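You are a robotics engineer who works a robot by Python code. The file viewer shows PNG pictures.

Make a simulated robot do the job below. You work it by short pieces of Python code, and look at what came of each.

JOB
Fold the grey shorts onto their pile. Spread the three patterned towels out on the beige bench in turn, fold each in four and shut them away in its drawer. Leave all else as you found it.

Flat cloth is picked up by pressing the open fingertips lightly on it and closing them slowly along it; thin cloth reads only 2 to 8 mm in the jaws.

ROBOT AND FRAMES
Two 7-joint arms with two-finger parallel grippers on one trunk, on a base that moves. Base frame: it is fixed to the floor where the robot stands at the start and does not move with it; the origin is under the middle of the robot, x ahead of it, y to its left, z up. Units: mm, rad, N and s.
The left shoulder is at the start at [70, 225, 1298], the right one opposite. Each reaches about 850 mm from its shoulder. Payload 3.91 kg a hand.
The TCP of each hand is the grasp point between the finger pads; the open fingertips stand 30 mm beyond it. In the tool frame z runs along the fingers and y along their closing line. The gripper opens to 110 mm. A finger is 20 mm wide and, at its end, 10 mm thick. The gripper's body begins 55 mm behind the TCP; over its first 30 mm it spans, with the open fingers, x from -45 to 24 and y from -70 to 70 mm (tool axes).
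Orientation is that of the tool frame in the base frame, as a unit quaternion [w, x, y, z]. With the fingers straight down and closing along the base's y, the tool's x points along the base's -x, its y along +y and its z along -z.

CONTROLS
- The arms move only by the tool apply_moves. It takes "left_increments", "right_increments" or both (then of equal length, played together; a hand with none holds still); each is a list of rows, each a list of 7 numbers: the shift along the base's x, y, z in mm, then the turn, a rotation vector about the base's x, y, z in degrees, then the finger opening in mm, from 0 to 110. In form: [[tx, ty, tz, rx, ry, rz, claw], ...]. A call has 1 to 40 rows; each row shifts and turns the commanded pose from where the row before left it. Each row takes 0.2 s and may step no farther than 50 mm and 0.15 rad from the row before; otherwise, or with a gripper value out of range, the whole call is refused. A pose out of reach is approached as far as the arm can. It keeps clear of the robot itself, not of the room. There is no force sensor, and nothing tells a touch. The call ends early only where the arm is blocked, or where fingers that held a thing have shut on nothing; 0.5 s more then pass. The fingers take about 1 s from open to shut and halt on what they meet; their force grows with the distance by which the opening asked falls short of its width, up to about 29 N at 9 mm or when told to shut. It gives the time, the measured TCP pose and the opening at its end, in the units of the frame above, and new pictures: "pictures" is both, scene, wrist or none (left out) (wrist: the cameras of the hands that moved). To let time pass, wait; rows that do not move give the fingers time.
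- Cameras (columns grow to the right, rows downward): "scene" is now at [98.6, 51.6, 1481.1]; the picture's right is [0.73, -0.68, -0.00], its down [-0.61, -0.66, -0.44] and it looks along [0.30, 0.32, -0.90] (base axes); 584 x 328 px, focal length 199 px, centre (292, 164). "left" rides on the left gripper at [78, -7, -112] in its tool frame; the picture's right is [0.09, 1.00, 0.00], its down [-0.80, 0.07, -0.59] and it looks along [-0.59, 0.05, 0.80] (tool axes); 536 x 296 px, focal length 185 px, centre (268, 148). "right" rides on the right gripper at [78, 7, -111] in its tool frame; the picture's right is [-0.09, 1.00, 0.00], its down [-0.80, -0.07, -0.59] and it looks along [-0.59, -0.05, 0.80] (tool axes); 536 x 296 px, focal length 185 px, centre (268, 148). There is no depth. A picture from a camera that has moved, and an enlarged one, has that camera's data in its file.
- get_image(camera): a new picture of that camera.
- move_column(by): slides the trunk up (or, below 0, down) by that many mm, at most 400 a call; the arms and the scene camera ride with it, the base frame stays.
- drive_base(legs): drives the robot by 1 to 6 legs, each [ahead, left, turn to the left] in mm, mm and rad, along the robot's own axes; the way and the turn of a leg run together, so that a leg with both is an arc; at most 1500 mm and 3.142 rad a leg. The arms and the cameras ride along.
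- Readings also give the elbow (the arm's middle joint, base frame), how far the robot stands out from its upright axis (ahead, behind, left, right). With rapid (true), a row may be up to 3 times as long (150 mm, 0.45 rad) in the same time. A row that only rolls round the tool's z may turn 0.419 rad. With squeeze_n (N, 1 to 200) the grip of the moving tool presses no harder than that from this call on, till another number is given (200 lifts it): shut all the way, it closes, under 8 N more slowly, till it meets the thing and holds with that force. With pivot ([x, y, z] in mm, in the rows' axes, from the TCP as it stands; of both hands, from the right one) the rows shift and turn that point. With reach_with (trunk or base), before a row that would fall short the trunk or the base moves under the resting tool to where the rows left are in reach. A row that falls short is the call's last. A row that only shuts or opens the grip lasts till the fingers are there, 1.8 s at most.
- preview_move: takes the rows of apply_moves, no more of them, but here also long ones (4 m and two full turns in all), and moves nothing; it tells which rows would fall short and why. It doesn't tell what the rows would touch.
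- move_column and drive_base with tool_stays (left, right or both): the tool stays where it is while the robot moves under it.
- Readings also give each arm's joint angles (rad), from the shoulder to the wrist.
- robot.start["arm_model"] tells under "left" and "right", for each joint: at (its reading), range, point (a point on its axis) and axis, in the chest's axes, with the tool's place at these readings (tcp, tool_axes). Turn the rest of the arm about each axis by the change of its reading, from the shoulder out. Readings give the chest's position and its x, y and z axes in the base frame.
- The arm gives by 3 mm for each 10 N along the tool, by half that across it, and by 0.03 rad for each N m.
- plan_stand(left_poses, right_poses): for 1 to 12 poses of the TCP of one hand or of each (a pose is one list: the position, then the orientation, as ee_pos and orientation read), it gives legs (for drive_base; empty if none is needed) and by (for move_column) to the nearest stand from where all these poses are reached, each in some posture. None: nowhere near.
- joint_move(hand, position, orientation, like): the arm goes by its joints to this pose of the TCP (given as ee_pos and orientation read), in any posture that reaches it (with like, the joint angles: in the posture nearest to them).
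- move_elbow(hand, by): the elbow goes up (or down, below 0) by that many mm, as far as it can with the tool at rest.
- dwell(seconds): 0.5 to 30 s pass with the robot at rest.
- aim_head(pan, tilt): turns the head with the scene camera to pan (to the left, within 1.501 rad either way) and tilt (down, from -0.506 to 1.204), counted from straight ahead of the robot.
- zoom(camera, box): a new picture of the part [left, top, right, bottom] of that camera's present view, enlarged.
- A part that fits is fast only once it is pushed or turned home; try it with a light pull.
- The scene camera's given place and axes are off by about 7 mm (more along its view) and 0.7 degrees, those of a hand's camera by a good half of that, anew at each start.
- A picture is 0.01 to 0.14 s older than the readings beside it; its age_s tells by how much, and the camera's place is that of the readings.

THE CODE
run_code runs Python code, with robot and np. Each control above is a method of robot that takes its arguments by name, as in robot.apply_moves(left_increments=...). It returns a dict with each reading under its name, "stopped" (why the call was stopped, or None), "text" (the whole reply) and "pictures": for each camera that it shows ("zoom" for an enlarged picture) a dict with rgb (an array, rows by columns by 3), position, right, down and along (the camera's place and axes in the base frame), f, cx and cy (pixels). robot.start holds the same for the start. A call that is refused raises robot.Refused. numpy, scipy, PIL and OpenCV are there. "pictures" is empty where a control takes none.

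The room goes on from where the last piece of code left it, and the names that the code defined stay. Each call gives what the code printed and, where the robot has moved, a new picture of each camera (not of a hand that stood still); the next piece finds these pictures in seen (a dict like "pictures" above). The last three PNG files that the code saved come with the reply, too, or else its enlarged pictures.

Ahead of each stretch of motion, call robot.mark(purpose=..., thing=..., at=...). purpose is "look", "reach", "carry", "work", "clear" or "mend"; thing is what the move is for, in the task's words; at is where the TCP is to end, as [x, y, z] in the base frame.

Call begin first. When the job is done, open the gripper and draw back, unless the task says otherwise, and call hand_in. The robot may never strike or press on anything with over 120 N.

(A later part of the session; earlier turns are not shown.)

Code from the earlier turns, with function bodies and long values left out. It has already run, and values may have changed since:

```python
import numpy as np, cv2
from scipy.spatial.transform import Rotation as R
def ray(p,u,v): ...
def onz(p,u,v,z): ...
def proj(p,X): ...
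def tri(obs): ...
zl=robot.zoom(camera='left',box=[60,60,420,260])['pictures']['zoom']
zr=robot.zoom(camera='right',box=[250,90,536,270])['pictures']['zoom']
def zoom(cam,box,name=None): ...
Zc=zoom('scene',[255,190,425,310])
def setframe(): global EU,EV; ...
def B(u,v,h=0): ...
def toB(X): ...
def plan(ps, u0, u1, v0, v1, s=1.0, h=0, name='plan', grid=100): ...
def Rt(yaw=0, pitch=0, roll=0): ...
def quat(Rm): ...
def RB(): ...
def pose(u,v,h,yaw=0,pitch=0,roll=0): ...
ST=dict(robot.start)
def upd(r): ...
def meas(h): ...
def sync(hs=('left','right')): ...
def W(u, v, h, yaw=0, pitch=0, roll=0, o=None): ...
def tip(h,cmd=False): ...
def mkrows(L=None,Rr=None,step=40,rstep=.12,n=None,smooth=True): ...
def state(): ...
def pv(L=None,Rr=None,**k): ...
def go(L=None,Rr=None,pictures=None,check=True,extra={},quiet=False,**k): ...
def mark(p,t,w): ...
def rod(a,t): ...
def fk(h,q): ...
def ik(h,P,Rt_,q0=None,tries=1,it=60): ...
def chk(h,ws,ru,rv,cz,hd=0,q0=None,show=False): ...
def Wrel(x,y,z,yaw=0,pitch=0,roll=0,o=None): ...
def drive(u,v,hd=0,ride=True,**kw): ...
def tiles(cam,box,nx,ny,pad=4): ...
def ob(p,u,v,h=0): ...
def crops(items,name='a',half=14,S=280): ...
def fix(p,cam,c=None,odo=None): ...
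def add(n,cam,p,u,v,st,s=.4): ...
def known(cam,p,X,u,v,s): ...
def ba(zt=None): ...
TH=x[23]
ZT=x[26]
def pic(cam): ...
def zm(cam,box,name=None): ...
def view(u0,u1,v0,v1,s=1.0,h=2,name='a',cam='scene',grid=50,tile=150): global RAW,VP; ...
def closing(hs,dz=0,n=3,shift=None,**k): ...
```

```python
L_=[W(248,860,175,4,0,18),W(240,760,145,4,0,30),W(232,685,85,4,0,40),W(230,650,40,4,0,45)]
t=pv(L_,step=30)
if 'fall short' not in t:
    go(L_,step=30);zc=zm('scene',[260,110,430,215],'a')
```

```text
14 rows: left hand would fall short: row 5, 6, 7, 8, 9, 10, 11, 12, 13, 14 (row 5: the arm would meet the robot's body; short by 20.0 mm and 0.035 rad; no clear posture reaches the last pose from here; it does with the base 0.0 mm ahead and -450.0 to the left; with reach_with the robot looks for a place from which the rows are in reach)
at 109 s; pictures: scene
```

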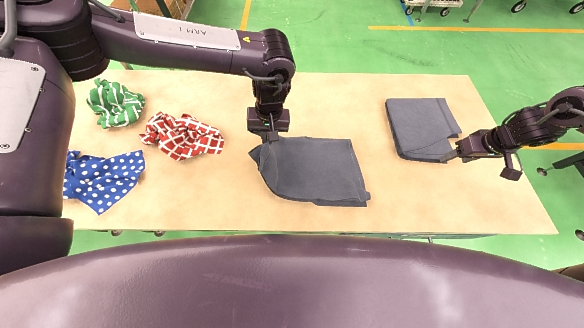

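```python
go([W(248,935,158,4,0,8)],step=30,quiet=True)
drive(-229,700)
for rl in (35,25,15):
    pv([W(236,685,90,4,0,rl*.8),W(232,650,35,4,0,rl)],step=30)
zc=zm('scene',[170,110,340,215],'a')
```

```text
left tip [246.9 735.8 158.2] cmd [246.9 735.8 158.2] open 8.3 q [1.8, 0.13, -2.03, 1.53, -1.29, 0.21, 3.01] elb [136.4 943.8 558.4]
right tip [195.3 182.3 129.2] cmd [195.3 182.3 129.2] open 59.5 q [1.36, 1.57, -1.62, 1.67, -1.14, -0.04, 1.67] elb [-136.7  173.5  494.4]
robot [-225.8  699.1] -0.001 chest z 1298.1 t 112.4 stopped None
7 rows: left hand would fall short: row 4, 5, 6, 7 (row 4: the arm would meet the robot's body; short by 15.0 mm and 0.052 rad; no clear posture reaches the last pose from here; it does with the base 0.0 mm ahead and -100.0 to the left; it does with the tool turned by [-0.14, -0.192, -0.105] rad about the base axes; with reach_with the robot looks for a place from which the rows are in reach)
7 rows: left hand would fall short: row 6, 7 (row 6: the arm would meet the robot's body; short by 23.0 mm and 0.035 rad; no clear posture reaches the last pose from here; it does with the base 0.0 mm ahead and -100.0 to the left; it does with the tool turned by [-0.262, -0.052, 0.0] rad about the base axes; with reach_with the robot looks for a place from which the rows are in reach)
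6 rows: every row is in reach
at 113 s; pictures: scene, right, left, a.png
```

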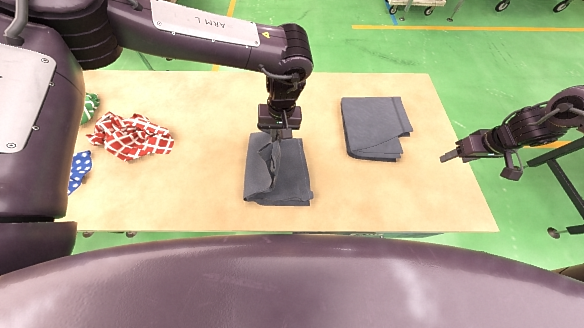

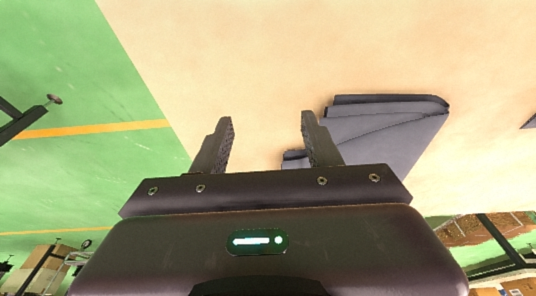

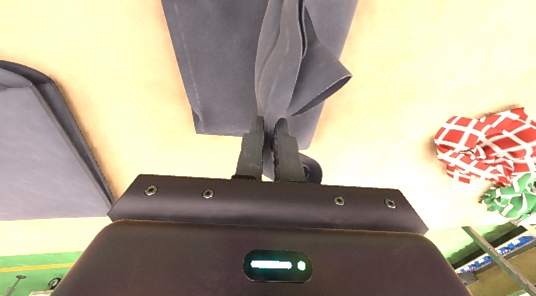

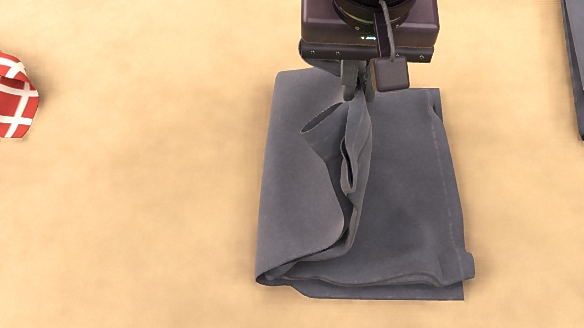

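```python
go([W(240,688,100,4,0,12),W(236,652,34,4,0,15)],step=25)
zc=zm('scene',[210,110,380,215],'a')
```

```text
left tip [236.4 654.2  33.3] cmd [236. 652.  34.] open 8.2 q [1.44, -0.33, -2.14, 0.92, -1.31, 0.13, 2.93] elb [117.  811.2 451.4]
right tip [195.7 183.2 129.6] cmd [195.3 182.3 129.2] open 59.5 q [1.36, 1.57, -1.62, 1.67, -1.14, -0.04, 1.67] elb [-136.7  173.5  494.4]
robot [-225.8  699. ] -0.001 chest z 1298.2 t 115.7 stopped None
at 116 s; pictures: scene, left, a.png
```

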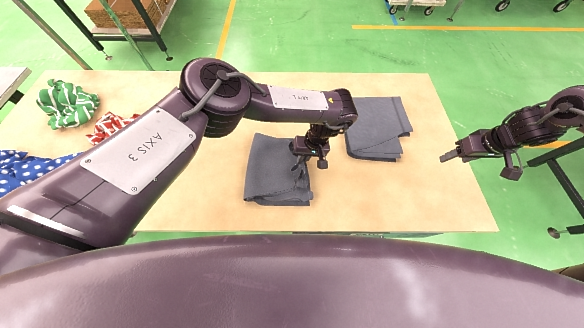

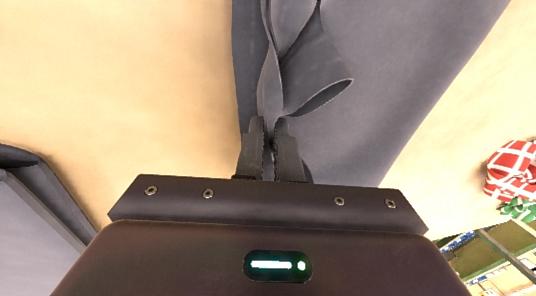

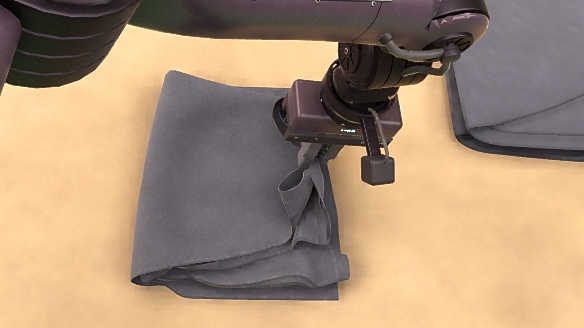

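```python
mark('clear','grey shorts',W(250,800,150,0,0))
L_=[W(236,648,26,4,0,14,14),W(236,640,24,4,0,10,34),W(236,592,22,4,0,0,36),W(240,600,90,2,0,-5,50),W(300,900,150,0,0,-5,80)]
go(L_,n=[1,2,4,None,None])
view(0,450,540,940,s=2,h=15);
```

```text
left tip [300.3 902.6 149.9] cmd [300. 900. 150.] open 80.2 q [1.64, 0.73, -1.85, 1.53, -1.26, 0.12, 2.38] elb [  79.  1108.6  509.4]
right tip [195.7 182.7 129.3] cmd [195.3 182.3 129.2] open 59.5 q [1.36, 1.57, -1.62, 1.66, -1.14, -0.04, 1.67] elb [-136.7  173.5  494.4]
robot [-225.8  699. ] -0.001 chest z 1298.0 t 120.3 stopped None
at 120 s; pictures: scene, left, a.png
```

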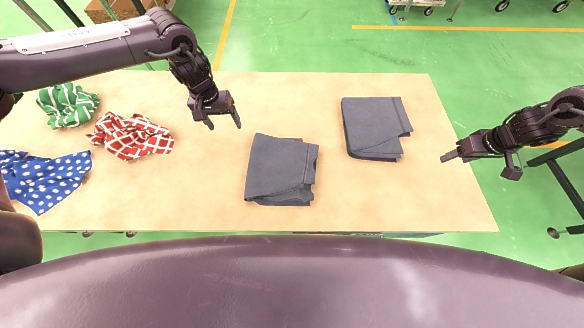

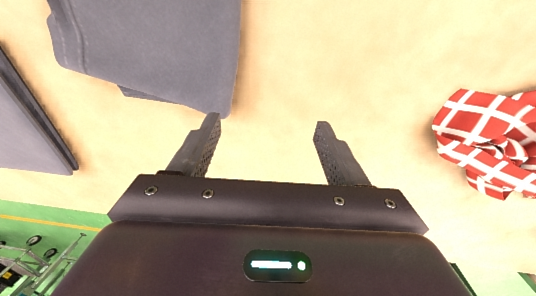

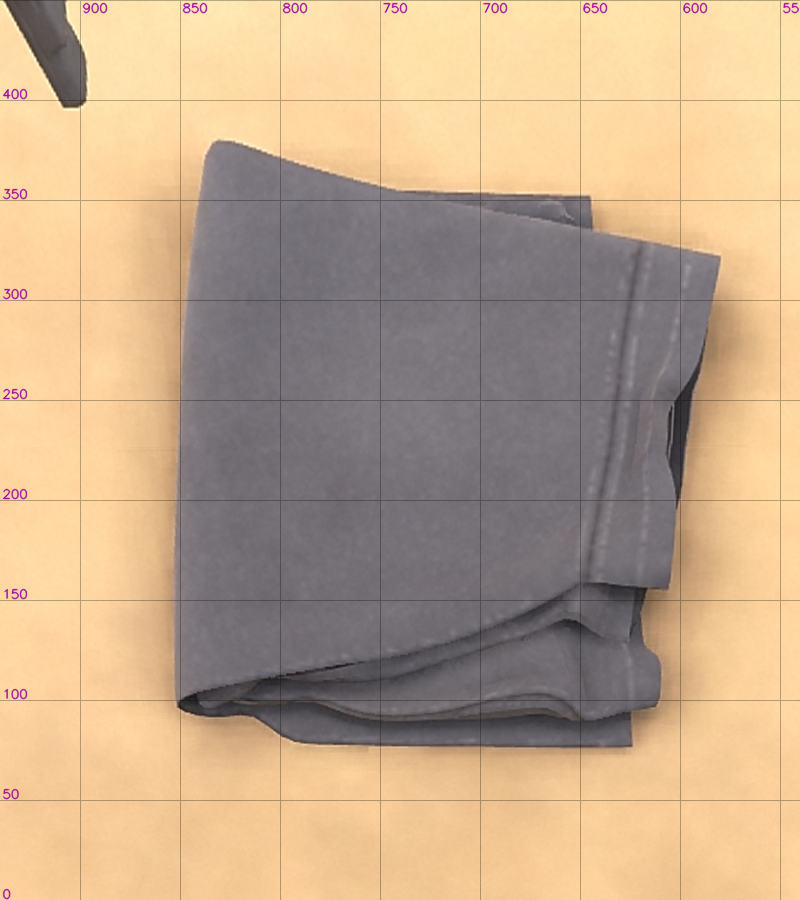

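```python
def chk2(h,ws,ru,rv,cz,hd=0,q0=None):
    Rc=R.from_euler('z',TH+hd).as_matrix();c=B(ru,rv,0)+Rc@np.array([4,2,0]);c[2]=cz
    q=np.array(ST[h+'_joint angles']) if q0 is None else q0;out=[]
    for w in ws:
        e,q=ik(h,Rc.T@(w[0]-c),Rc.T@w[1],q,it=50);out.append((round(e),[round(float(a),1) for a in q]))
    return out
for far,near in(('left','right'),('right','left')):
  for cz in(1298,1380):
    print('far',far,cz)
    for h,u in((far,325),(near,135)):
        print(' ',h,'pick',chk2(h,[W(u,825,8,0,10,-10),W(u,760,290,0,10,0)],-226,830,cz))
        print(' ',h,'lay',chk2(h,[W(u+190,235,270,0,10,0),W(u+190,350,170,0,10,-10),W(u+190,440,45,0,10,-20)],-110,380,cz))
```

```text
far left 1298
  left pick [(0, [0.9, 0.2, -1.1, 1.1, -1.1, -0.6, 2.0]), (0, [1.9, -0.1, -1.8, 1.1, -1.4, 0.3, 2.8])]
  left lay [(75, [1.9, -0.4, -2.2, 0.7, -1.3, 0.7, 2.7]), (0, [1.4, 0.1, -1.5, 0.9, -1.3, -0.1, 2.3]), (0, [1.1, 0.3, -1.2, 0.9, -1.1, -0.2, 1.9])]
  right pick [(18, [1.0, 0.2, -1.7, 1.6, -1.4, -0.7, 3.0]), (48, [1.9, 0.6, -1.6, 2.2, -1.4, 0.2, 3.0])]
  right lay [(0, [2.1, 0.7, -1.9, 2.1, -1.3, 0.1, 2.9]), (28, [1.7, 0.2, -1.8, 1.7, -1.4, -0.1, 3.0]), (13, [1.4, -0.4, -2.0, 1.0, -1.4, -0.1, 3.0])]
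far left 1380
  left pick [(0, [0.8, 0.1, -1.1, 0.8, -0.9, -0.6, 1.7]), (0, [1.7, -0.1, -1.7, 1.1, -1.4, 0.0, 2.8])]
  left lay [(71, [1.7, -0.4, -2.1, 0.6, -1.2, 0.5, 2.6]), (0, [1.2, -0.0, -1.2, 0.7, -1.2, -0.4, 2.0]), (0, [0.9, 0.1, -1.0, 0.5, -1.0, -0.3, 1.5])]
  right pick [(0, [0.3, 0.2, -1.0, 1.4, -0.7, -1.5, 1.7]), (37, [-0.1, 0.1, -0.5, 2.4, -0.1, -2.0, 0.6])]
  right lay [(0, [1.8, 0.7, -1.9, 2.1, -1.3, -0.1, 2.9]), (13, [1.4, 0.2, -1.8, 1.6, -1.4, -0.3, 3.0]), (0, [0.5, -0.2, -1.0, 1.0, -0.6, -1.6, 1.5])]
far right 1298
  right pick [(0, [0.9, -0.1, -0.9, 0.8, -1.2, -1.2, 2.0]), (45, [0.5, -0.2, -0.2, 1.8, -0.2, -2.0, 0.5])]
  right lay [(0, [1.9, 0.4, -1.9, 1.2, -1.3, 0.2, 2.4]), (0, [1.6, -0.1, -1.8, 0.7, -1.4, -0.1, 2.4]), (208, [1.2, -0.4, -2.5, 0.1, -1.3, 0.4, 2.6])]
  left pick [(0, [0.5, 0.4, -1.1, 1.8, -1.3, -1.0, 2.4]), (68, [1.9, 0.1, -1.7, 1.7, -1.4, 0.3, 3.0])]
  left lay [(27, [1.9, -0.3, -1.7, 1.2, -1.4, 0.2, 3.0]), (0, [1.4, 0.3, -1.5, 1.8, -1.4, -0.3, 3.0]), (0, [0.8, 0.7, -1.2, 1.8, -1.1, -0.5, 2.2])]
far right 1380
  right pick [(0, [0.7, -0.1, -0.9, 0.6, -0.7, -1.1, 1.4]), (3, [0.5, -0.1, -0.3, 1.7, 0.0, -2.0, 0.4])]
  right lay [(0, [1.6, 0.4, -1.8, 1.2, -1.3, -0.0, 2.3]), (0, [1.2, -0.1, -1.1, 0.5, -1.3, -0.9, 2.0]), (62, [0.9, -0.4, -0.8, 0.3, -0.2, -1.3, 1.0])]
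  left pick [(0, [0.3, 0.4, -1.0, 1.6, -0.8, -1.0, 1.8]), (31, [0.2, -0.0, -0.9, 2.1, 0.0, -2.0, 0.9])]
  left lay [(19, [1.6, -0.2, -1.7, 1.2, -1.4, -0.1, 3.0]), (0, [1.1, 0.3, -1.5, 1.7, -1.3, -0.5, 2.8]), (0, [0.5, 0.6, -1.1, 1.6, -0.9, -0.6, 1.9])]
at 120 s; pictures: none, as the robot has not moved
```

```python
q0={'left':np.array([1.4,.6,-1.8,1.5,-1.2,0,-.6]),'right':np.array([1.4,.6,-1.8,1.5,-1.2,0,-.6])}
for cz in(1298,1380):
  for rv in(330,360):
    print(cz,rv)
    for h,u in(('left',325),('right',135)):
        print(' ',h,'pick',chk2(h,[W(u,825,8,180,0,-10),W(u,790,290,180,0,0)],-150,830,cz,q0=q0[h]))
        print(' ',h,'lay',chk2(h,[W(u+190,250,265,180,0,0),W(u+190,350,170,180,0,-8),W(u+190,440,45,180,0,-12)],-100,rv,cz,q0=q0[h]))
```

```text
1298 330
  left pick [(0, [1.2, 0.3, -1.7, 1.3, -1.1, -0.2, -0.6]), (0, [2.1, 0.0, -2.0, 1.5, -1.2, 0.6, -0.1])]
  left lay [(13, [2.0, -0.4, -2.5, 0.8, -0.8, 1.0, -0.1]), (0, [1.7, 0.0, -2.0, 0.8, -1.2, 0.4, -0.7]), (0, [1.3, 0.2, -1.8, 0.7, -1.1, 0.2, -1.0])]
  right pick [(0, [1.4, -0.0, -2.1, 1.7, -1.3, -0.2, 0.2]), (0, [2.2, 0.4, -1.8, 2.3, -1.2, 0.5, 0.4])]
  right lay [(0, [2.1, 0.4, -2.0, 1.9, -1.2, 0.4, -0.1]), (0, [1.9, -0.0, -2.1, 1.6, -1.2, 0.3, 0.0]), (8, [1.3, -0.4, -1.9, 0.9, -1.4, -0.1, -0.3])]
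1298 360
  left pick [(0, [1.2, 0.3, -1.7, 1.3, -1.1, -0.2, -0.6]), (0, [2.1, 0.0, -2.0, 1.5, -1.2, 0.6, -0.1])]
  left lay [(27, [2.0, -0.4, -2.5, 0.8, -0.6, 1.0, -0.0]), (0, [1.7, -0.1, -2.0, 0.7, -1.2, 0.5, -0.7]), (0, [1.3, 0.1, -1.8, 0.6, -1.1, 0.2, -1.0])]
  right pick [(0, [1.4, -0.0, -2.1, 1.7, -1.3, -0.2, 0.2]), (0, [2.2, 0.4, -1.8, 2.3, -1.2, 0.5, 0.4])]
  right lay [(0, [2.1, 0.5, -2.0, 2.0, -1.2, 0.4, -0.2]), (0, [1.9, 0.0, -2.1, 1.7, -1.2, 0.3, 0.0]), (0, [1.4, -0.3, -2.0, 1.0, -1.4, 0.0, -0.2])]
1380 330
  left pick [(0, [0.9, 0.2, -1.5, 1.0, -1.0, -0.3, -0.9]), (0, [1.9, 0.0, -2.0, 1.5, -1.2, 0.4, -0.1])]
  left lay [(15, [1.8, -0.4, -2.5, 0.7, -0.8, 0.9, -0.2]), (0, [1.5, -0.1, -1.9, 0.6, -1.2, 0.3, -0.8]), (0, [1.2, -0.0, -2.2, 0.4, -0.8, 0.6, -0.9])]
  right pick [(0, [1.0, 0.0, -1.9, 1.4, -1.3, -0.5, -0.1]), (0, [2.0, 0.3, -1.9, 2.3, -1.1, 0.2, 0.4])]
  right lay [(0, [1.9, 0.4, -2.0, 1.9, -1.2, 0.2, -0.1]), (0, [1.6, -0.1, -2.0, 1.4, -1.3, 0.1, -0.1]), (0, [0.6, -0.3, -0.8, 0.7, -0.8, -1.5, -1.5])]
1380 360
  left pick [(0, [0.9, 0.2, -1.5, 1.0, -1.0, -0.3, -0.9]), (0, [1.9, 0.0, -2.0, 1.5, -1.2, 0.4, -0.1])]
  left lay [(29, [1.8, -0.4, -2.5, 0.8, -0.7, 0.8, -0.1]), (0, [1.5, -0.2, -2.1, 0.5, -1.1, 0.5, -0.7]), (0, [1.2, -0.1, -2.3, 0.4, -0.7, 0.7, -0.7])]
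  right pick [(0, [1.0, 0.0, -1.9, 1.4, -1.3, -0.5, -0.1]), (0, [2.0, 0.3, -1.9, 2.3, -1.1, 0.2, 0.4])]
  right lay [(0, [1.9, 0.5, -2.0, 1.9, -1.2, 0.1, -0.2]), (0, [1.6, 0.0, -2.0, 1.5, -1.2, 0.1, -0.1]), (0, [0.8, -0.3, -1.1, 0.6, -1.3, -1.1, -0.9])]
at 120 s; pictures: none, as the robot has not moved
```

```python
gl=W(320,818,35,-180+5,0,-10,76);gr=W(140,828,35,180,0,-10,76)
mark('reach','grey shorts',gl)
drive(-150,830)
go([W(350,940,130,-88,0,-5,78),gl],[W(190,600,130,90,0,-5,70),gr],rstep=.14)
```

```text
left tip [ 375.3 1030.6  149.5] cmd [ 375.3 1030.6  149.5] open 80.2 q [1.64, 0.73, -1.85, 1.53, -1.27, 0.12, 2.38] elb [ 154.2 1235.9  510.4]
right tip [270.1 311.4 130. ] cmd [270.1 311.4 130. ] open 59.5 q [1.36, 1.57, -1.62, 1.66, -1.14, -0.04, 1.67] elb [-62.5 300.9 494.4]
robot [-152.6  824. ] -0.005 chest z 1298.0 t 122.3 stopped None
left tip [320.8 817.5  34.7] cmd [320. 818.  35.] open 77.2 q [1.61, 0.14, -2.23, 1.46, -0.75, 0.14, -0.13] elb [ 216.7 1077.3  496.4]
right tip [141.1 828.5  34.7] cmd [140. 828.  35.] open 75.5 q [1.52, -0.1, -2.13, 1.77, -1.2, -0.11, 0.29] elb [213.  646.9 473.4]
robot [-152.7  824. ] -0.005 chest z 1296.8 t 128.2 stopped None
at 128 s; pictures: scene, right, left
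```

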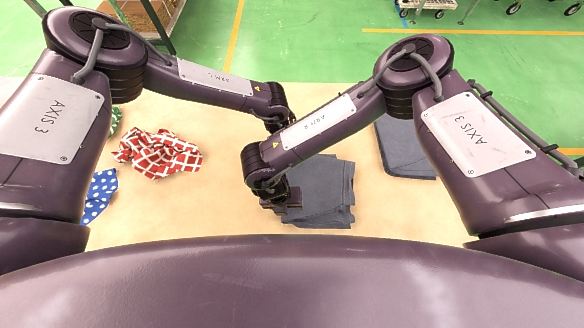

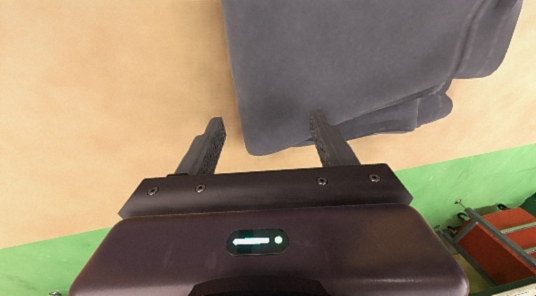

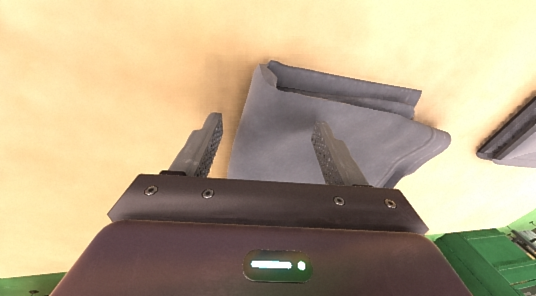

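```python
go([W(320,820,18,-175,0,-10,68),W(320,820,6.5,-175,0,-10,68)],[W(140,829,18,180,0,-10,68),W(140,829,6.5,180,0,-10,68)],step=[20,7])
closing(['left','right'],n=5,shift={'left':-12*EV,'right':-12*EV})
zm('right',[170,50,370,165],'a');zm('left',[170,50,370,165],'b');
```

```text
left tip [320.3 819.9   8.8] cmd [320.  820.    6.5] open 68.3 q [1.55, 0.12, -2.26, 1.39, -0.72, 0.13, -0.15] elb [ 216.7 1071.2  478.4]
right tip [141.5 830.1   8.8] cmd [140.  829.    6.5] open 67.8 q [1.48, -0.13, -2.19, 1.71, -1.15, -0.13, 0.27] elb [210.2 654.5 460.4]
robot [-152.7  824. ] -0.005 chest z 1297.2 t 129.3 stopped None
left tip [319.8 807.3   8.9] cmd [320.  808.    6.5] open 11.6 q [1.54, 0.1, -2.24, 1.37, -0.72, 0.13, -0.15] elb [ 216.5 1064.1  475.4]
right tip [140.8 819.    9.2] cmd [140.  817.    6.5] open 10.4 q [1.48, -0.1, -2.2, 1.74, -1.15, -0.14, 0.27] elb [211.8 646.1 461.4]
robot [-152.7  824. ] -0.005 chest z 1297.0 t 131.7 stopped None
at 132 s; pictures: scene, right, left, a.png, b.png
```

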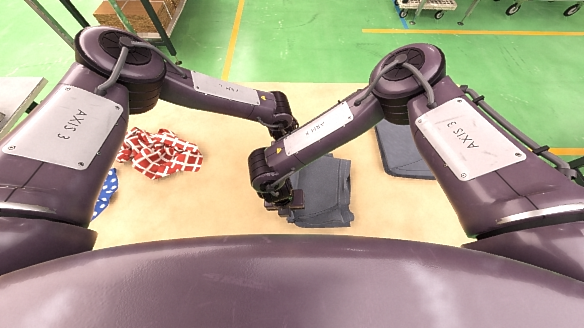

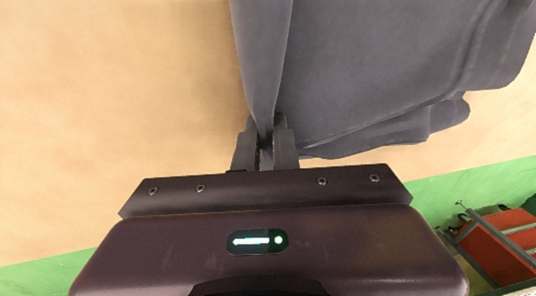

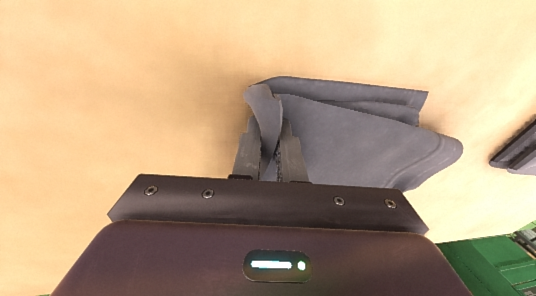

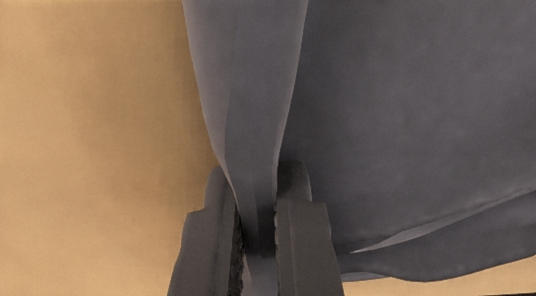

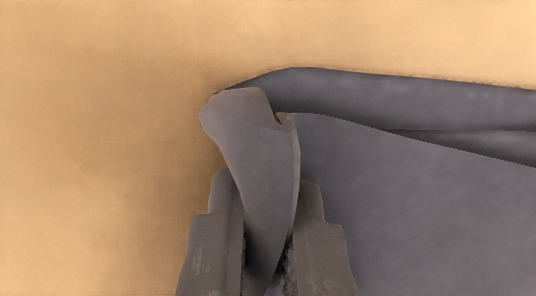

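```python
mark('carry','grey shorts',W(330,440,45,180,0,-12))
L_=[W(330,802,90,-175,0,-8),W(370,790,200,-175,0,-2),W(420,790,285,-175,0,0)];R_=[W(150,811,90,180,0,-8),W(190,799,200,180,0,-2),W(240,799,285,180,0,0)]
t=pv(L_,R_,step=35)
if 'fall short' not in t: go(L_,R_,step=35)
```

```text
10 rows: every row is in reach
left tip [420.1 788.5 284.9] cmd [420. 790. 285.] open 11.1 q [2.03, -0.17, -2.19, 0.99, -1.22, 0.75, -0.33] elb [184.4 982.3 619.4]
right tip [240.6 799.5 284.7] cmd [240. 799. 285.] open 9.4 q [2.14, 0.32, -1.89, 1.98, -1.23, 0.44, 0.08] elb [164.9 524.2 651.4]
robot [-152.7  824. ] -0.005 chest z 1298.5 t 135.1 stopped None
at 135 s; pictures: scene, right, left
```

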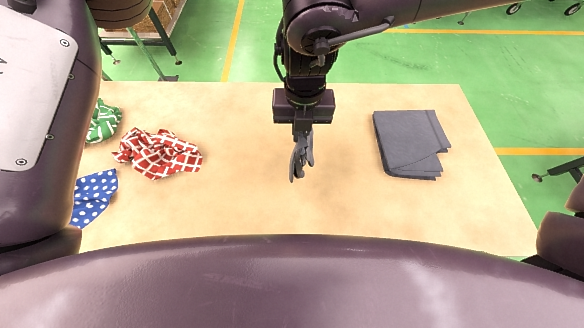

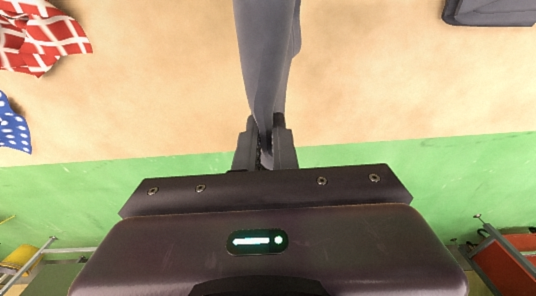

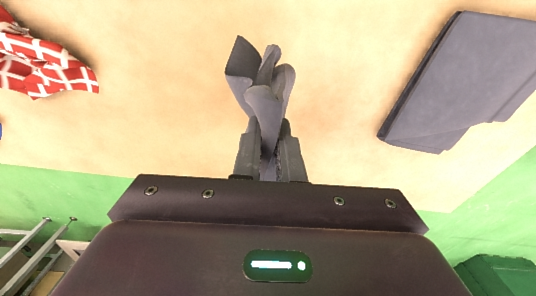

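```python
view(200,650,150,550,s=1.5,h=28);
def path(u,dv,yaw): return [W(u,222+dv,275,yaw,0,-30),W(u,335+dv,150,yaw,0,-20),W(u,440+dv,48,yaw,0,-6)]
for ru,rv,hd in((-130,340,0),(-130,340,-.12),(-110,370,0),(-110,370,-.12),(-90,390,0)):
    print(ru,rv,hd)
    print('  L',chk2('left',path(498,-5,-175),ru,rv,1298,hd));print('  R',chk2('right',path(318,4,180),ru,rv,1298,hd))
```

```text
-130 340 0
  L [(0, [1.8, -0.1, -1.9, 0.7, -0.9, 0.7, -0.4]), (0, [1.5, 0.1, -1.9, 0.7, -1.1, 0.5, -0.7]), (0, [1.4, -0.0, -2.0, 0.5, -1.1, 0.4, -0.9])]
  R [(0, [2.3, -0.1, -2.3, 1.7, -1.3, 0.6, -0.2]), (0, [1.8, -0.2, -2.2, 1.3, -1.3, 0.4, -0.1]), (0, [1.4, -0.3, -1.9, 0.9, -1.3, -0.0, -0.3])]
-130 340 -0.12
  L [(0, [1.7, 0.2, -1.8, 0.9, -1.0, 0.5, -0.4]), (0, [1.5, 0.3, -1.8, 1.0, -1.1, 0.3, -0.6]), (0, [1.3, 0.3, -1.8, 0.8, -1.2, 0.1, -0.9])]
  R [(0, [2.3, -0.3, -2.3, 1.5, -1.4, 0.7, -0.2]), (2, [1.8, -0.4, -2.1, 1.2, -1.4, 0.3, -0.2]), (14, [1.1, -0.4, -1.5, 0.8, -1.4, -0.5, -0.6])]
-110 370 0
  L [(0, [1.7, -0.1, -1.9, 0.8, -1.0, 0.7, -0.4]), (0, [1.5, 0.1, -1.8, 0.8, -1.1, 0.4, -0.6]), (0, [1.4, 0.0, -1.8, 0.6, -1.2, 0.2, -0.9])]
  R [(0, [2.3, -0.0, -2.3, 1.8, -1.3, 0.6, -0.1]), (0, [1.9, -0.1, -2.2, 1.5, -1.3, 0.3, -0.0]), (0, [1.4, -0.2, -2.0, 1.2, -1.3, -0.0, -0.2])]
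-110 370 -0.12
  L [(0, [1.7, 0.1, -1.8, 1.0, -1.0, 0.5, -0.4]), (0, [1.5, 0.3, -1.8, 1.0, -1.1, 0.3, -0.6]), (0, [1.3, 0.3, -1.8, 0.9, -1.2, 0.1, -0.8])]
  R [(0, [2.3, -0.2, -2.3, 1.7, -1.3, 0.6, -0.2]), (0, [1.8, -0.3, -2.2, 1.4, -1.3, 0.4, -0.1]), (0, [1.3, -0.4, -1.9, 1.0, -1.3, -0.1, -0.3])]
-90 390 0
  L [(0, [1.7, -0.1, -1.8, 0.8, -1.0, 0.6, -0.3]), (0, [1.5, 0.1, -1.8, 0.9, -1.1, 0.3, -0.6]), (0, [1.3, 0.1, -1.8, 0.8, -1.2, 0.1, -0.8])]
  R [(0, [2.3, 0.1, -2.3, 1.9, -1.3, 0.6, -0.1]), (0, [1.9, -0.1, -2.2, 1.7, -1.3, 0.3, 0.1]), (0, [1.4, -0.1, -2.0, 1.3, -1.3, -0.0, -0.1])]
at 137 s; pictures: a.png
```

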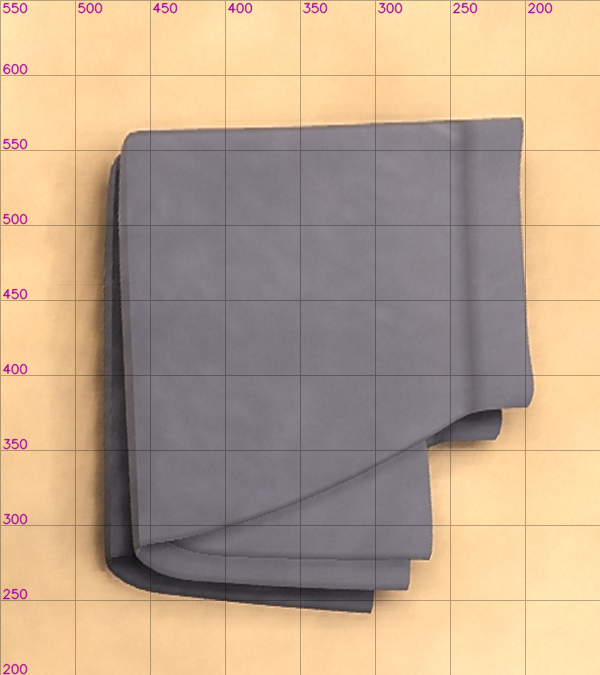

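```python
drive(-105,380)
L_=[W(500,222,272,-177,0,-28)];R_=[W(320,228,272,178,0,-28)]
t=pv(L_,R_,step=25)
if 'fall short' not in t: go(L_,R_,step=25)
zm('scene',[270,60,440,190],'a');
```

```text
left tip [468.  339.6 284.8] cmd [468.  339.6 284.8] open 11.1 q [2.03, -0.17, -2.19, 0.99, -1.22, 0.75, -0.33] elb [231.3 533.2 619.5]
right tip [288.4 349.8 284.7] cmd [288.4 349.8 284.7] open 9.4 q [2.14, 0.32, -1.89, 1.98, -1.23, 0.44, 0.08] elb [213.9  75.8 651.4]
robot [-107.9  377. ] 0.005 chest z 1298.6 t 140.3 stopped None
5 rows: every row is in reach
left tip [499.9 223.1 271.8] cmd [500. 222. 272.] open 10.5 q [1.81, -0.12, -1.97, 0.84, -0.89, 0.68, -0.28] elb [253.9 546.7 561.4]
right tip [319.9 229.  272.7] cmd [320. 228. 272.] open 9.5 q [2.33, 0.04, -2.29, 1.89, -1.3, 0.57, -0.04] elb [191.7 154.6 697.4]
robot [-107.9  376.8] 0.005 chest z 1298.0 t 143.1 stopped None
at 144 s; pictures: scene, right, left, a.png
```

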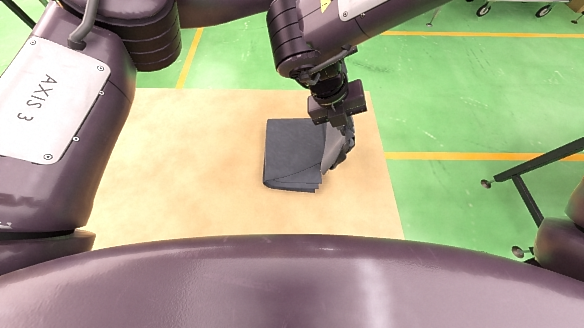

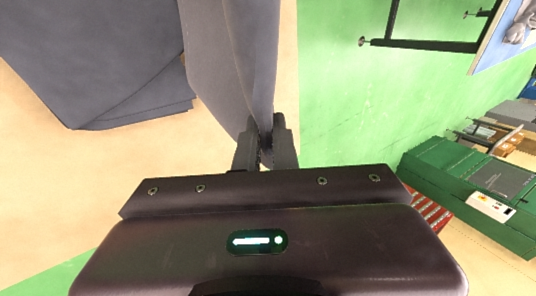

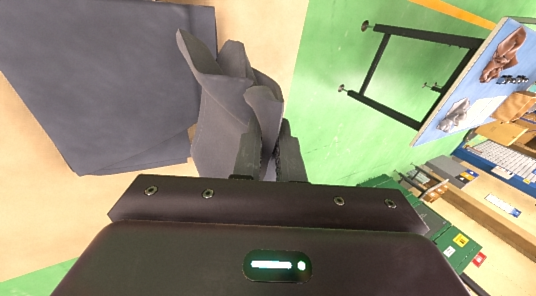

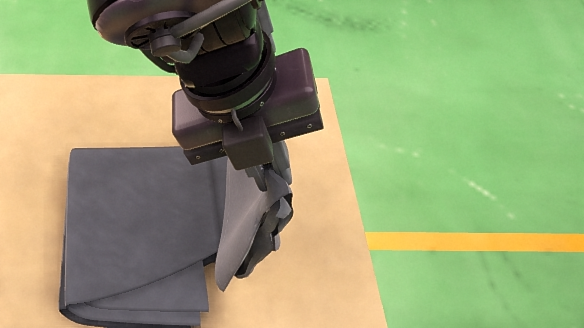

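```python
upd(robot.get_image(camera='scene'));state()
sa=zm('scene',[270,60,440,190]);ra=pic('right');la=pic('left')
X,e=tri([(sa,222,291),(ra,187,80)]);print('near hem corner',toB(X),e)
for hh in(60,80,100): print(hh,'far hem',toB(onz(la,180,30,ZT+hh)),'far waist',toB(onz(la,240,42,ZT+hh)))
zm('left',[150,0,330,190],'a');zm('right',[150,0,330,190],'b');
```

```text
left tip [499.9 223.1 271.8] cmd [500. 222. 272.] open 10.5 q [1.81, -0.12, -1.97, 0.84, -0.89, 0.68, -0.28] elb [253.9 546.7 561.4]
right tip [319.9 229.  272.7] cmd [320. 228. 272.] open 9.5 q [2.33, 0.04, -2.29, 1.89, -1.3, 0.57, -0.04] elb [191.7 154.6 697.4]
robot [-107.9  376.8] 0.005 chest z 1298.0 t 143.1 stopped None
near hem corner [312.1 251.7  24. ] [12.678908210091938, 12.678908210091816]
60 far hem [542.4 260.2  60. ] far waist [533.7 169.9  60. ]
80 far hem [544.7 262.6  80. ] far waist [536.6 177.7  80. ]
100 far hem [547.  264.9 100. ] far waist [539.4 185.5 100. ]
at 147 s; pictures: a.png, b.png
```

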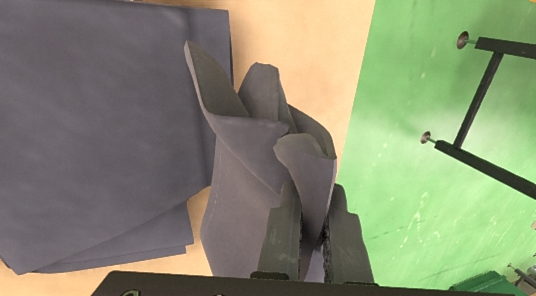

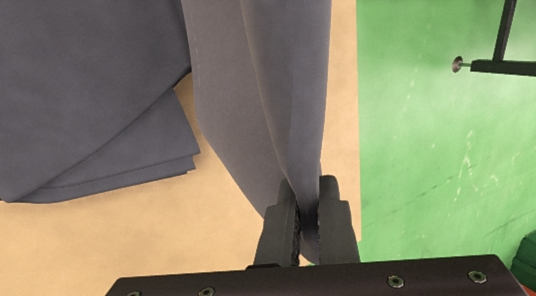

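```python
def lay(u,dv,yaw): return [W(u,232+dv,240,yaw,0,-28),W(u,280+dv,195,yaw,0,-25),W(u,340+dv,138,yaw,0,-20),W(u,392+dv,85,yaw,0,-14),W(u,420+dv,50,yaw,0,-12)]
L_=lay(502,-2,-178);R_=lay(322,2,179)
t=pv(L_,R_,step=25)
if 'fall short' not in t:
    go(L_,R_,step=25)
    view(200,650,150,550,s=1.5,h=40,cam='left',name='a',tile=250);view(200,650,150,550,s=1.5,h=40,cam='right',name='b',tile=250)
```

```text
14 rows: every row is in reach
left tip [501.4 420.1  49.7] cmd [502. 418.  50.] open 10.7 q [1.51, 0.08, -2.2, 0.87, -0.83, 0.46, -0.56] elb [263.5 610.  470.4]
right tip [321.6 424.   50.6] cmd [322. 422.  50.] open 9.5 q [1.58, -0.28, -2.19, 1.22, -1.2, 0.2, -0.03] elb [248.5 250.4 490.4]
robot [-108.   376.9] 0.005 chest z 1299.0 t 150.4 stopped None
at 150 s; pictures: scene, right, left, a.png, b.png
```

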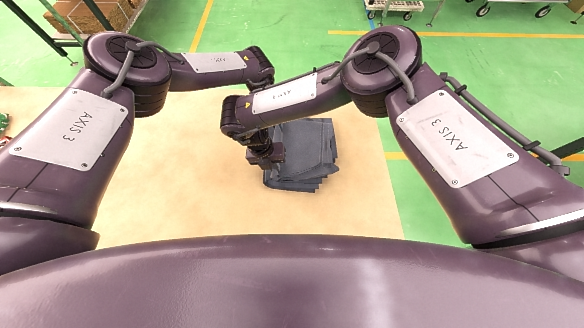

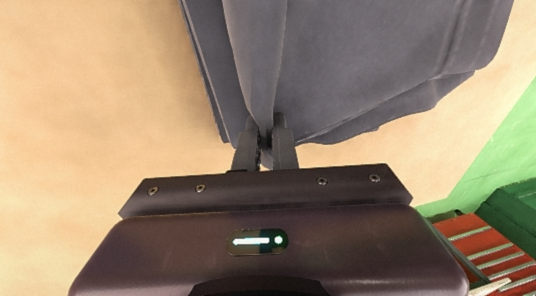

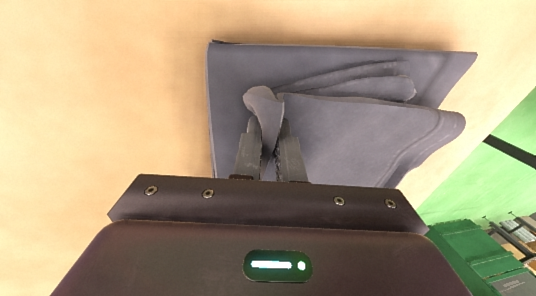

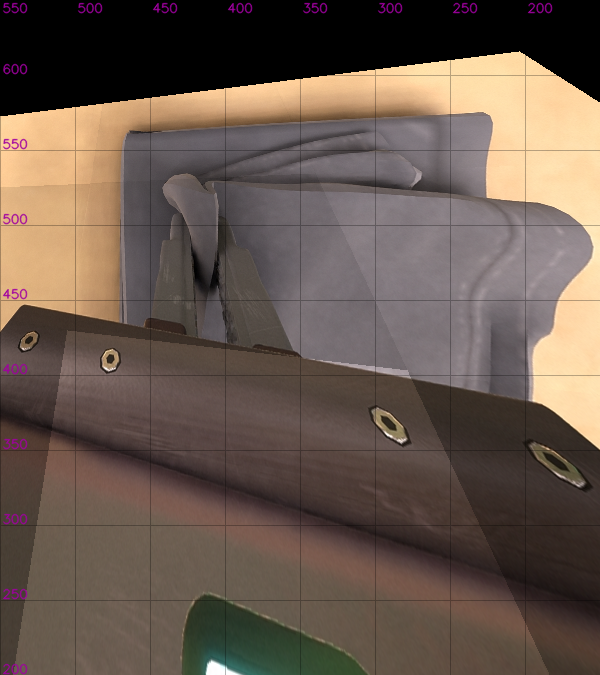

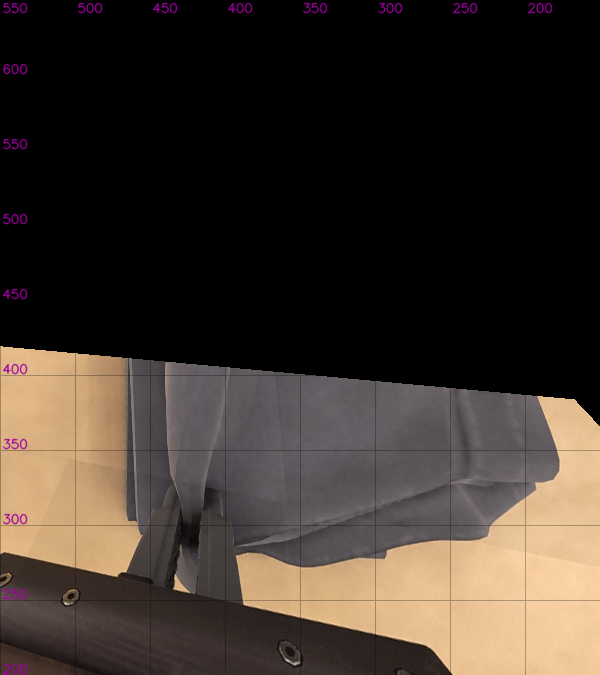

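```python
go([W(507,430,46,-178,0,-8)],[W(327,434,46,179,0,-8)],step=10,quiet=True)
mark('clear','grey shorts',W(430,640,140,-120,0,0))
L_=[W(507,436,47,-178,0,-5,30),W(507,470,50,-178,0,3,40),W(505,490,100,-175,0,5,50),W(430,640,140,-130,0,0,60)]
R_=[W(327,440,47,179,0,-5,30),W(327,474,50,179,0,3,40),W(320,480,100,175,0,5,50),W(230,230,150,130,0,0,60)]
t=pv(L_,R_,n=[2,3,None,None])
if 'fall short' not in t:
    go(L_,R_,n=[2,3,None,None]);view(200,650,130,560,s=1.6,h=45)
```

```text
17 rows: every row is in reach
left tip [430.5 639.6 140.5] cmd [430. 640. 140.] open 59.3 q [1.73, 0.75, -2.0, 1.49, -1.24, 0.14, 0.04] elb [194.9 791.9 522.4]
right tip [230.7 230.7 150.5] cmd [230. 230. 150.] open 60.4 q [1.82, 0.73, -2.04, 2.28, -1.23, -0.05, 0.81] elb [196.1 -35.8 544.4]
robot [-108.   376.9] 0.005 chest z 1292.9 t 157.9 stopped None
at 158 s; pictures: scene, right, left, a.png
```

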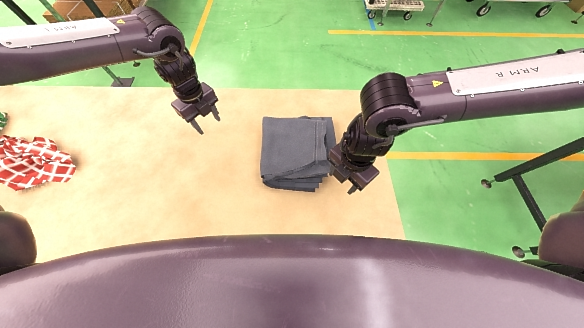

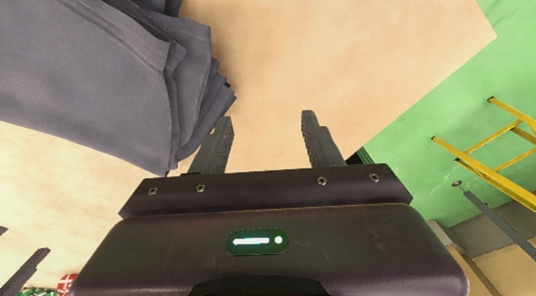

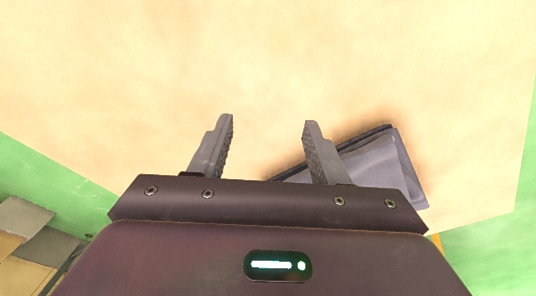

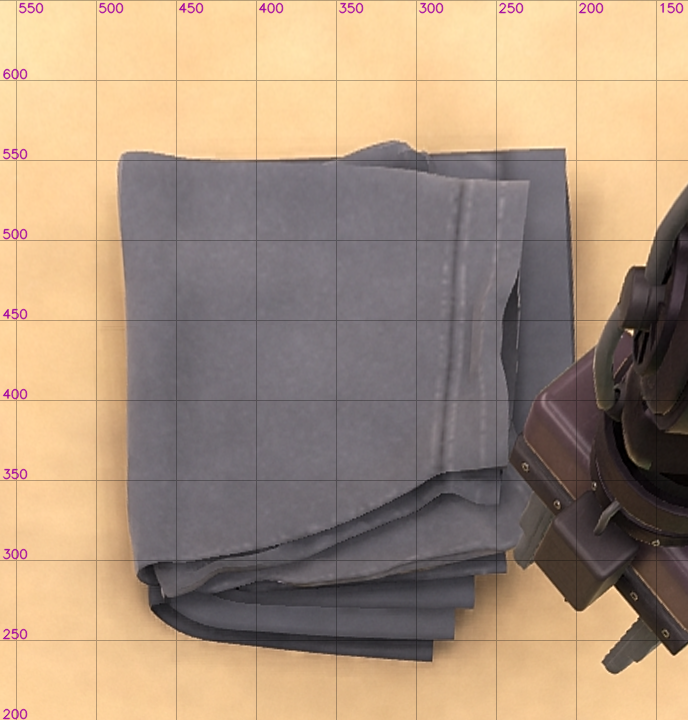

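```python
zlf,zrf,Zcf=fix(zl,'left'),fix(zr,'right'),fix(Zc,'scene')
for n,o in {'foot-':[(zrf,313,110),(Zcf,238,173)],'foot+':[(zrf,484,80),(zlf,325,106)],'bend-':[(zrf,322,74),(Zcf,221,189)],'bend+':[(zrf,497,42),(zlf,318,77)],'front top -':[(zlf,20,167),(Zcf,372,244)]}.items():
    X,e=tri(o);print(n,toB(X),np.round(e,1))
robot.mark(purpose='reach',thing='drawer',at=[float(a) for a in B(-50,400,-160)])
drive(-480,580)
sd=zm('scene',[270,150,450,250],'a')
```

```text
foot- [  -4.3  318.4 -159.6] [0.6 0.6]
foot+ [   3.7  482.3 -166.8] [0.9 0.9]
bend- [ -38.9  326.5 -171.2] [1.1 1.1]
bend+ [ -38.8  476.2 -168.7] [0.2 0.2]
front top - [ 10.8 119.  -92.8] [1.4 1.4]
left tip [ 51.5 837.2 140.6] cmd [ 51.5 837.2 140.6] open 59.3 q [1.73, 0.75, -2.0, 1.49, -1.24, 0.14, 0.04] elb [-182.1  991.5  522.4]
right tip [-152.1  429.8  151.2] cmd [-152.1  429.8  151.2] open 60.4 q [1.82, 0.73, -2.03, 2.28, -1.23, -0.05, 0.81] elb [-190.   164.3  544.4]
robot [-482.2  576.7] -0.004 chest z 1292.9 t 161.1 stopped None
at 161 s; pictures: scene, right, left, a.png
```

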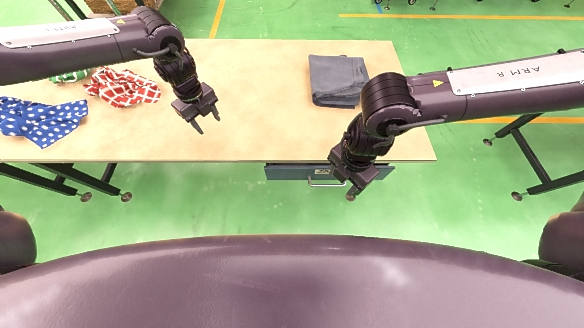

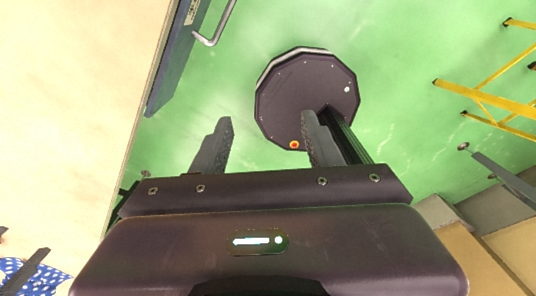

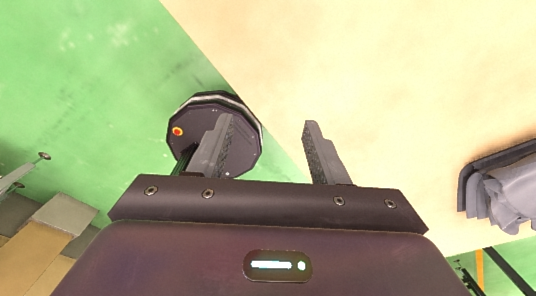

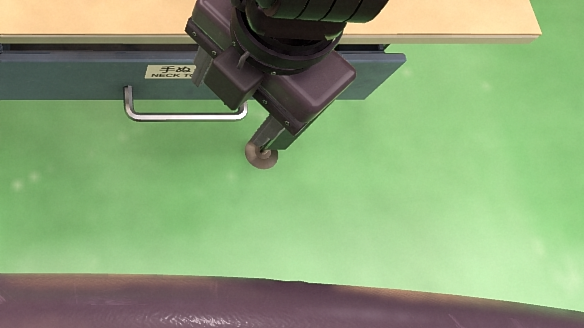

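```python
print(toB(onz(sd,186,117,ZT-168)),toB(onz(sd,129,112,ZT-168)),toB(onz(sd,245,112,ZT-168)))
R_=[W(-170,410,10,105,25,0,50),W(-85,401,-142,90,60,0,42)]
go(None,R_)
zm('right',[150,20,390,155],'a');zm('scene',[270,150,450,250],'b');
```

```text
[ -41.5  403.7 -168. ] [ -34.   482.8 -168. ] [ -34.2  320.3 -168. ]
left tip [ 51.5 836.8 140.4] cmd [ 51.5 837.2 140.6] open 59.3 q [1.72, 0.74, -2.0, 1.49, -1.24, 0.14, 0.04] elb [-182.3  990.5  522.4]
right tip [ -85.   400.6 -142.3] cmd [ -85.  401. -142.] open 41.3 q [0.51, 0.46, -2.24, 1.14, 1.13, -0.78, -0.18] elb [-296.1  232.9  247.4]
robot [-482.2  576.7] -0.004 chest z 1293.1 t 164.3 stopped None
at 164 s; pictures: scene, right, a.png, b.png
```

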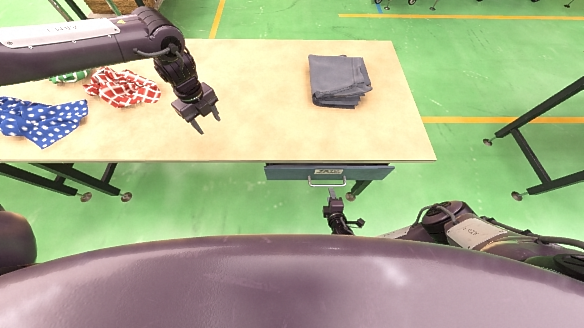

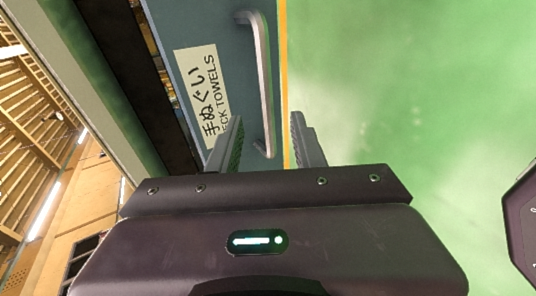

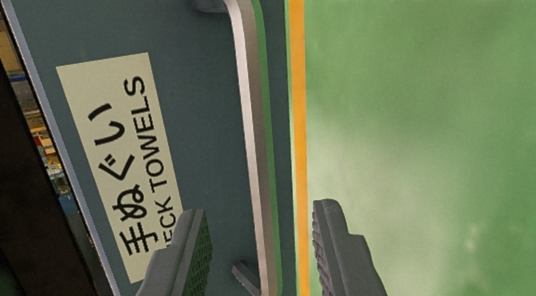

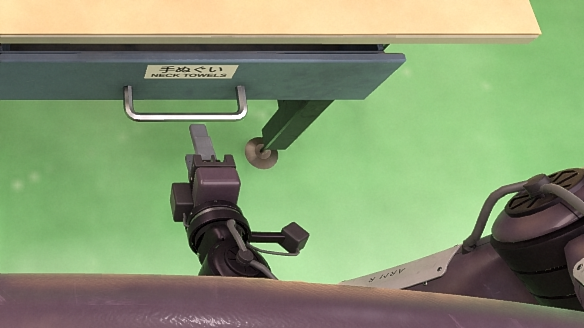

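```python
rp=pic('right');print(proj(rp,B(-41,401,-168)),proj(rp,B(-41,335,-168)),proj(rp,B(-41,470,-168)))
go(None,[W(-24,401,-178,90,60,0,38)],step=25,quiet=True)
closing(['right'],n=1)
mark('work','drawer',W(-370,401,-178,90,60))
go(None,[W(-34,401,-178,90,60),W(-100,401,-178,90,60)],step=[5,20])
```

```text
[265.9 102.3] [259.4  32.9] [270.6 151.3]
left tip [ 51.3 837.  140.5] cmd [ 51.5 837.2 140.6] open 59.3 q [1.72, 0.74, -2.0, 1.49, -1.24, 0.14, 0.04] elb [-182.3  990.5  522.4]
right tip [ -24.5  400.4 -177.8] cmd [ -24.  401. -178.] open 13.8 q [0.46, 0.35, -2.07, 0.82, 0.89, -0.62, -0.01] elb [-300.6  266.1  231.4]
robot [-482.1  576.7] -0.004 chest z 1293.0 t 166.1 stopped None
left tip [ 51.8 836.9 140.6] cmd [ 51.5 837.2 140.6] open 59.3 q [1.73, 0.75, -2.0, 1.5, -1.25, 0.14, 0.04] elb [-183.1  991.7  522.4]
right tip [ -91.2  400.5 -177.6] cmd [-100.  401. -178.] open 13.8 q [0.38, 0.37, -2.16, 0.9, 1.08, -0.69, -0.1] elb [-323.   259.7  224.4]
robot [-482.1  576.7] -0.004 chest z 1292.5 t 167.7 stopped None
at 168 s; pictures: scene, right
```

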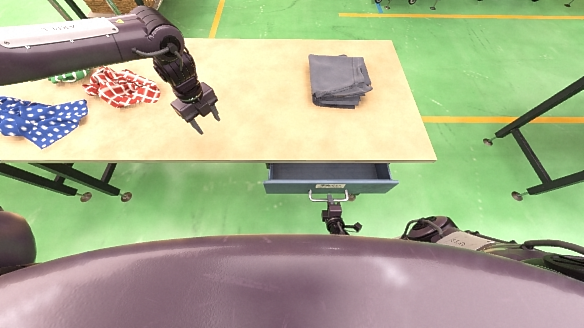

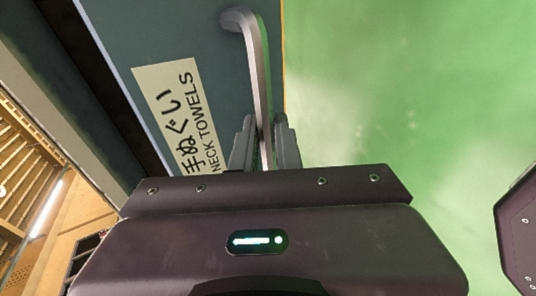

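```python
pv(None,[W(-380,401,-178,90,60)],step=25)
go(None,[W(-260,401,-178,90,60)],step=25)
```

```text
12 rows: every row is in reach
left tip [ 51.6 837.  140.6] cmd [ 51.5 837.2 140.6] open 59.3 q [1.73, 0.75, -2.0, 1.49, -1.25, 0.14, 0.04] elb [-182.1  991.5  522.4]
right tip [-250.5  400.6 -177.4] cmd [-260.  401. -178.] open 13.8 q [-0.03, 0.36, -1.92, 0.85, 1.38, -0.43, -0.38] elb [-434.8  264.4  207.4]
robot [-482.1  576.7] -0.004 chest z 1292.5 t 169.5 stopped None
at 170 s; pictures: scene, right
```

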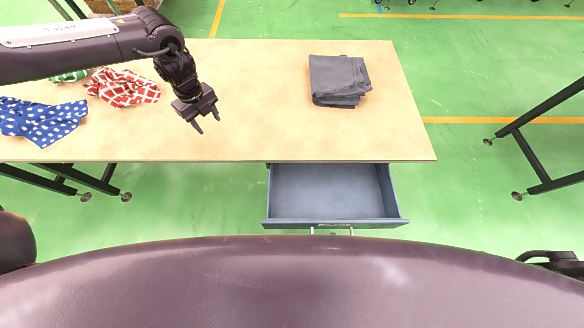

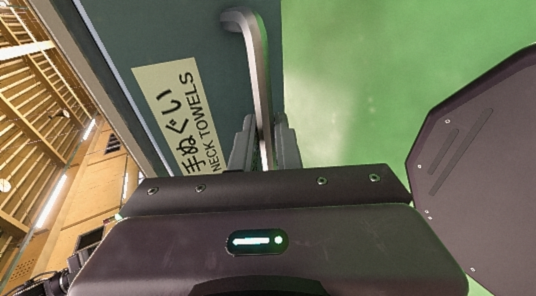

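```python
for u in (-280,-298,-316,-334,-352,-370):
    go(None,[W(u,401,-178,90,60)],step=25,quiet=True,check=False)
    lag=tip('right')[0]-u;print(u,round(lag,1),ST['right_opening'])
    if lag>14: break
state()
```

```text
-280 9.6 13.8
-298 9.3 13.8
-316 9.9 13.8
-334 9.5 13.8
-352 10.0 13.8
-370 9.7 13.8
left tip [ 51.2 837.1 140.6] cmd [ 51.5 837.2 140.6] open 59.3 q [1.73, 0.74, -2.0, 1.49, -1.25, 0.14, 0.04] elb [-182.3  990.5  521.4]
right tip [-360.3  400.7 -177.3] cmd [-370.  401. -178.] open 13.8 q [-0.39, 0.24, -1.5, 0.66, 1.42, 0.02, -0.43] elb [-529.7  302.8  219.4]
robot [-482.1  576.7] -0.004 chest z 1292.3 t 173.3 stopped None
at 173 s; pictures: scene, right
```

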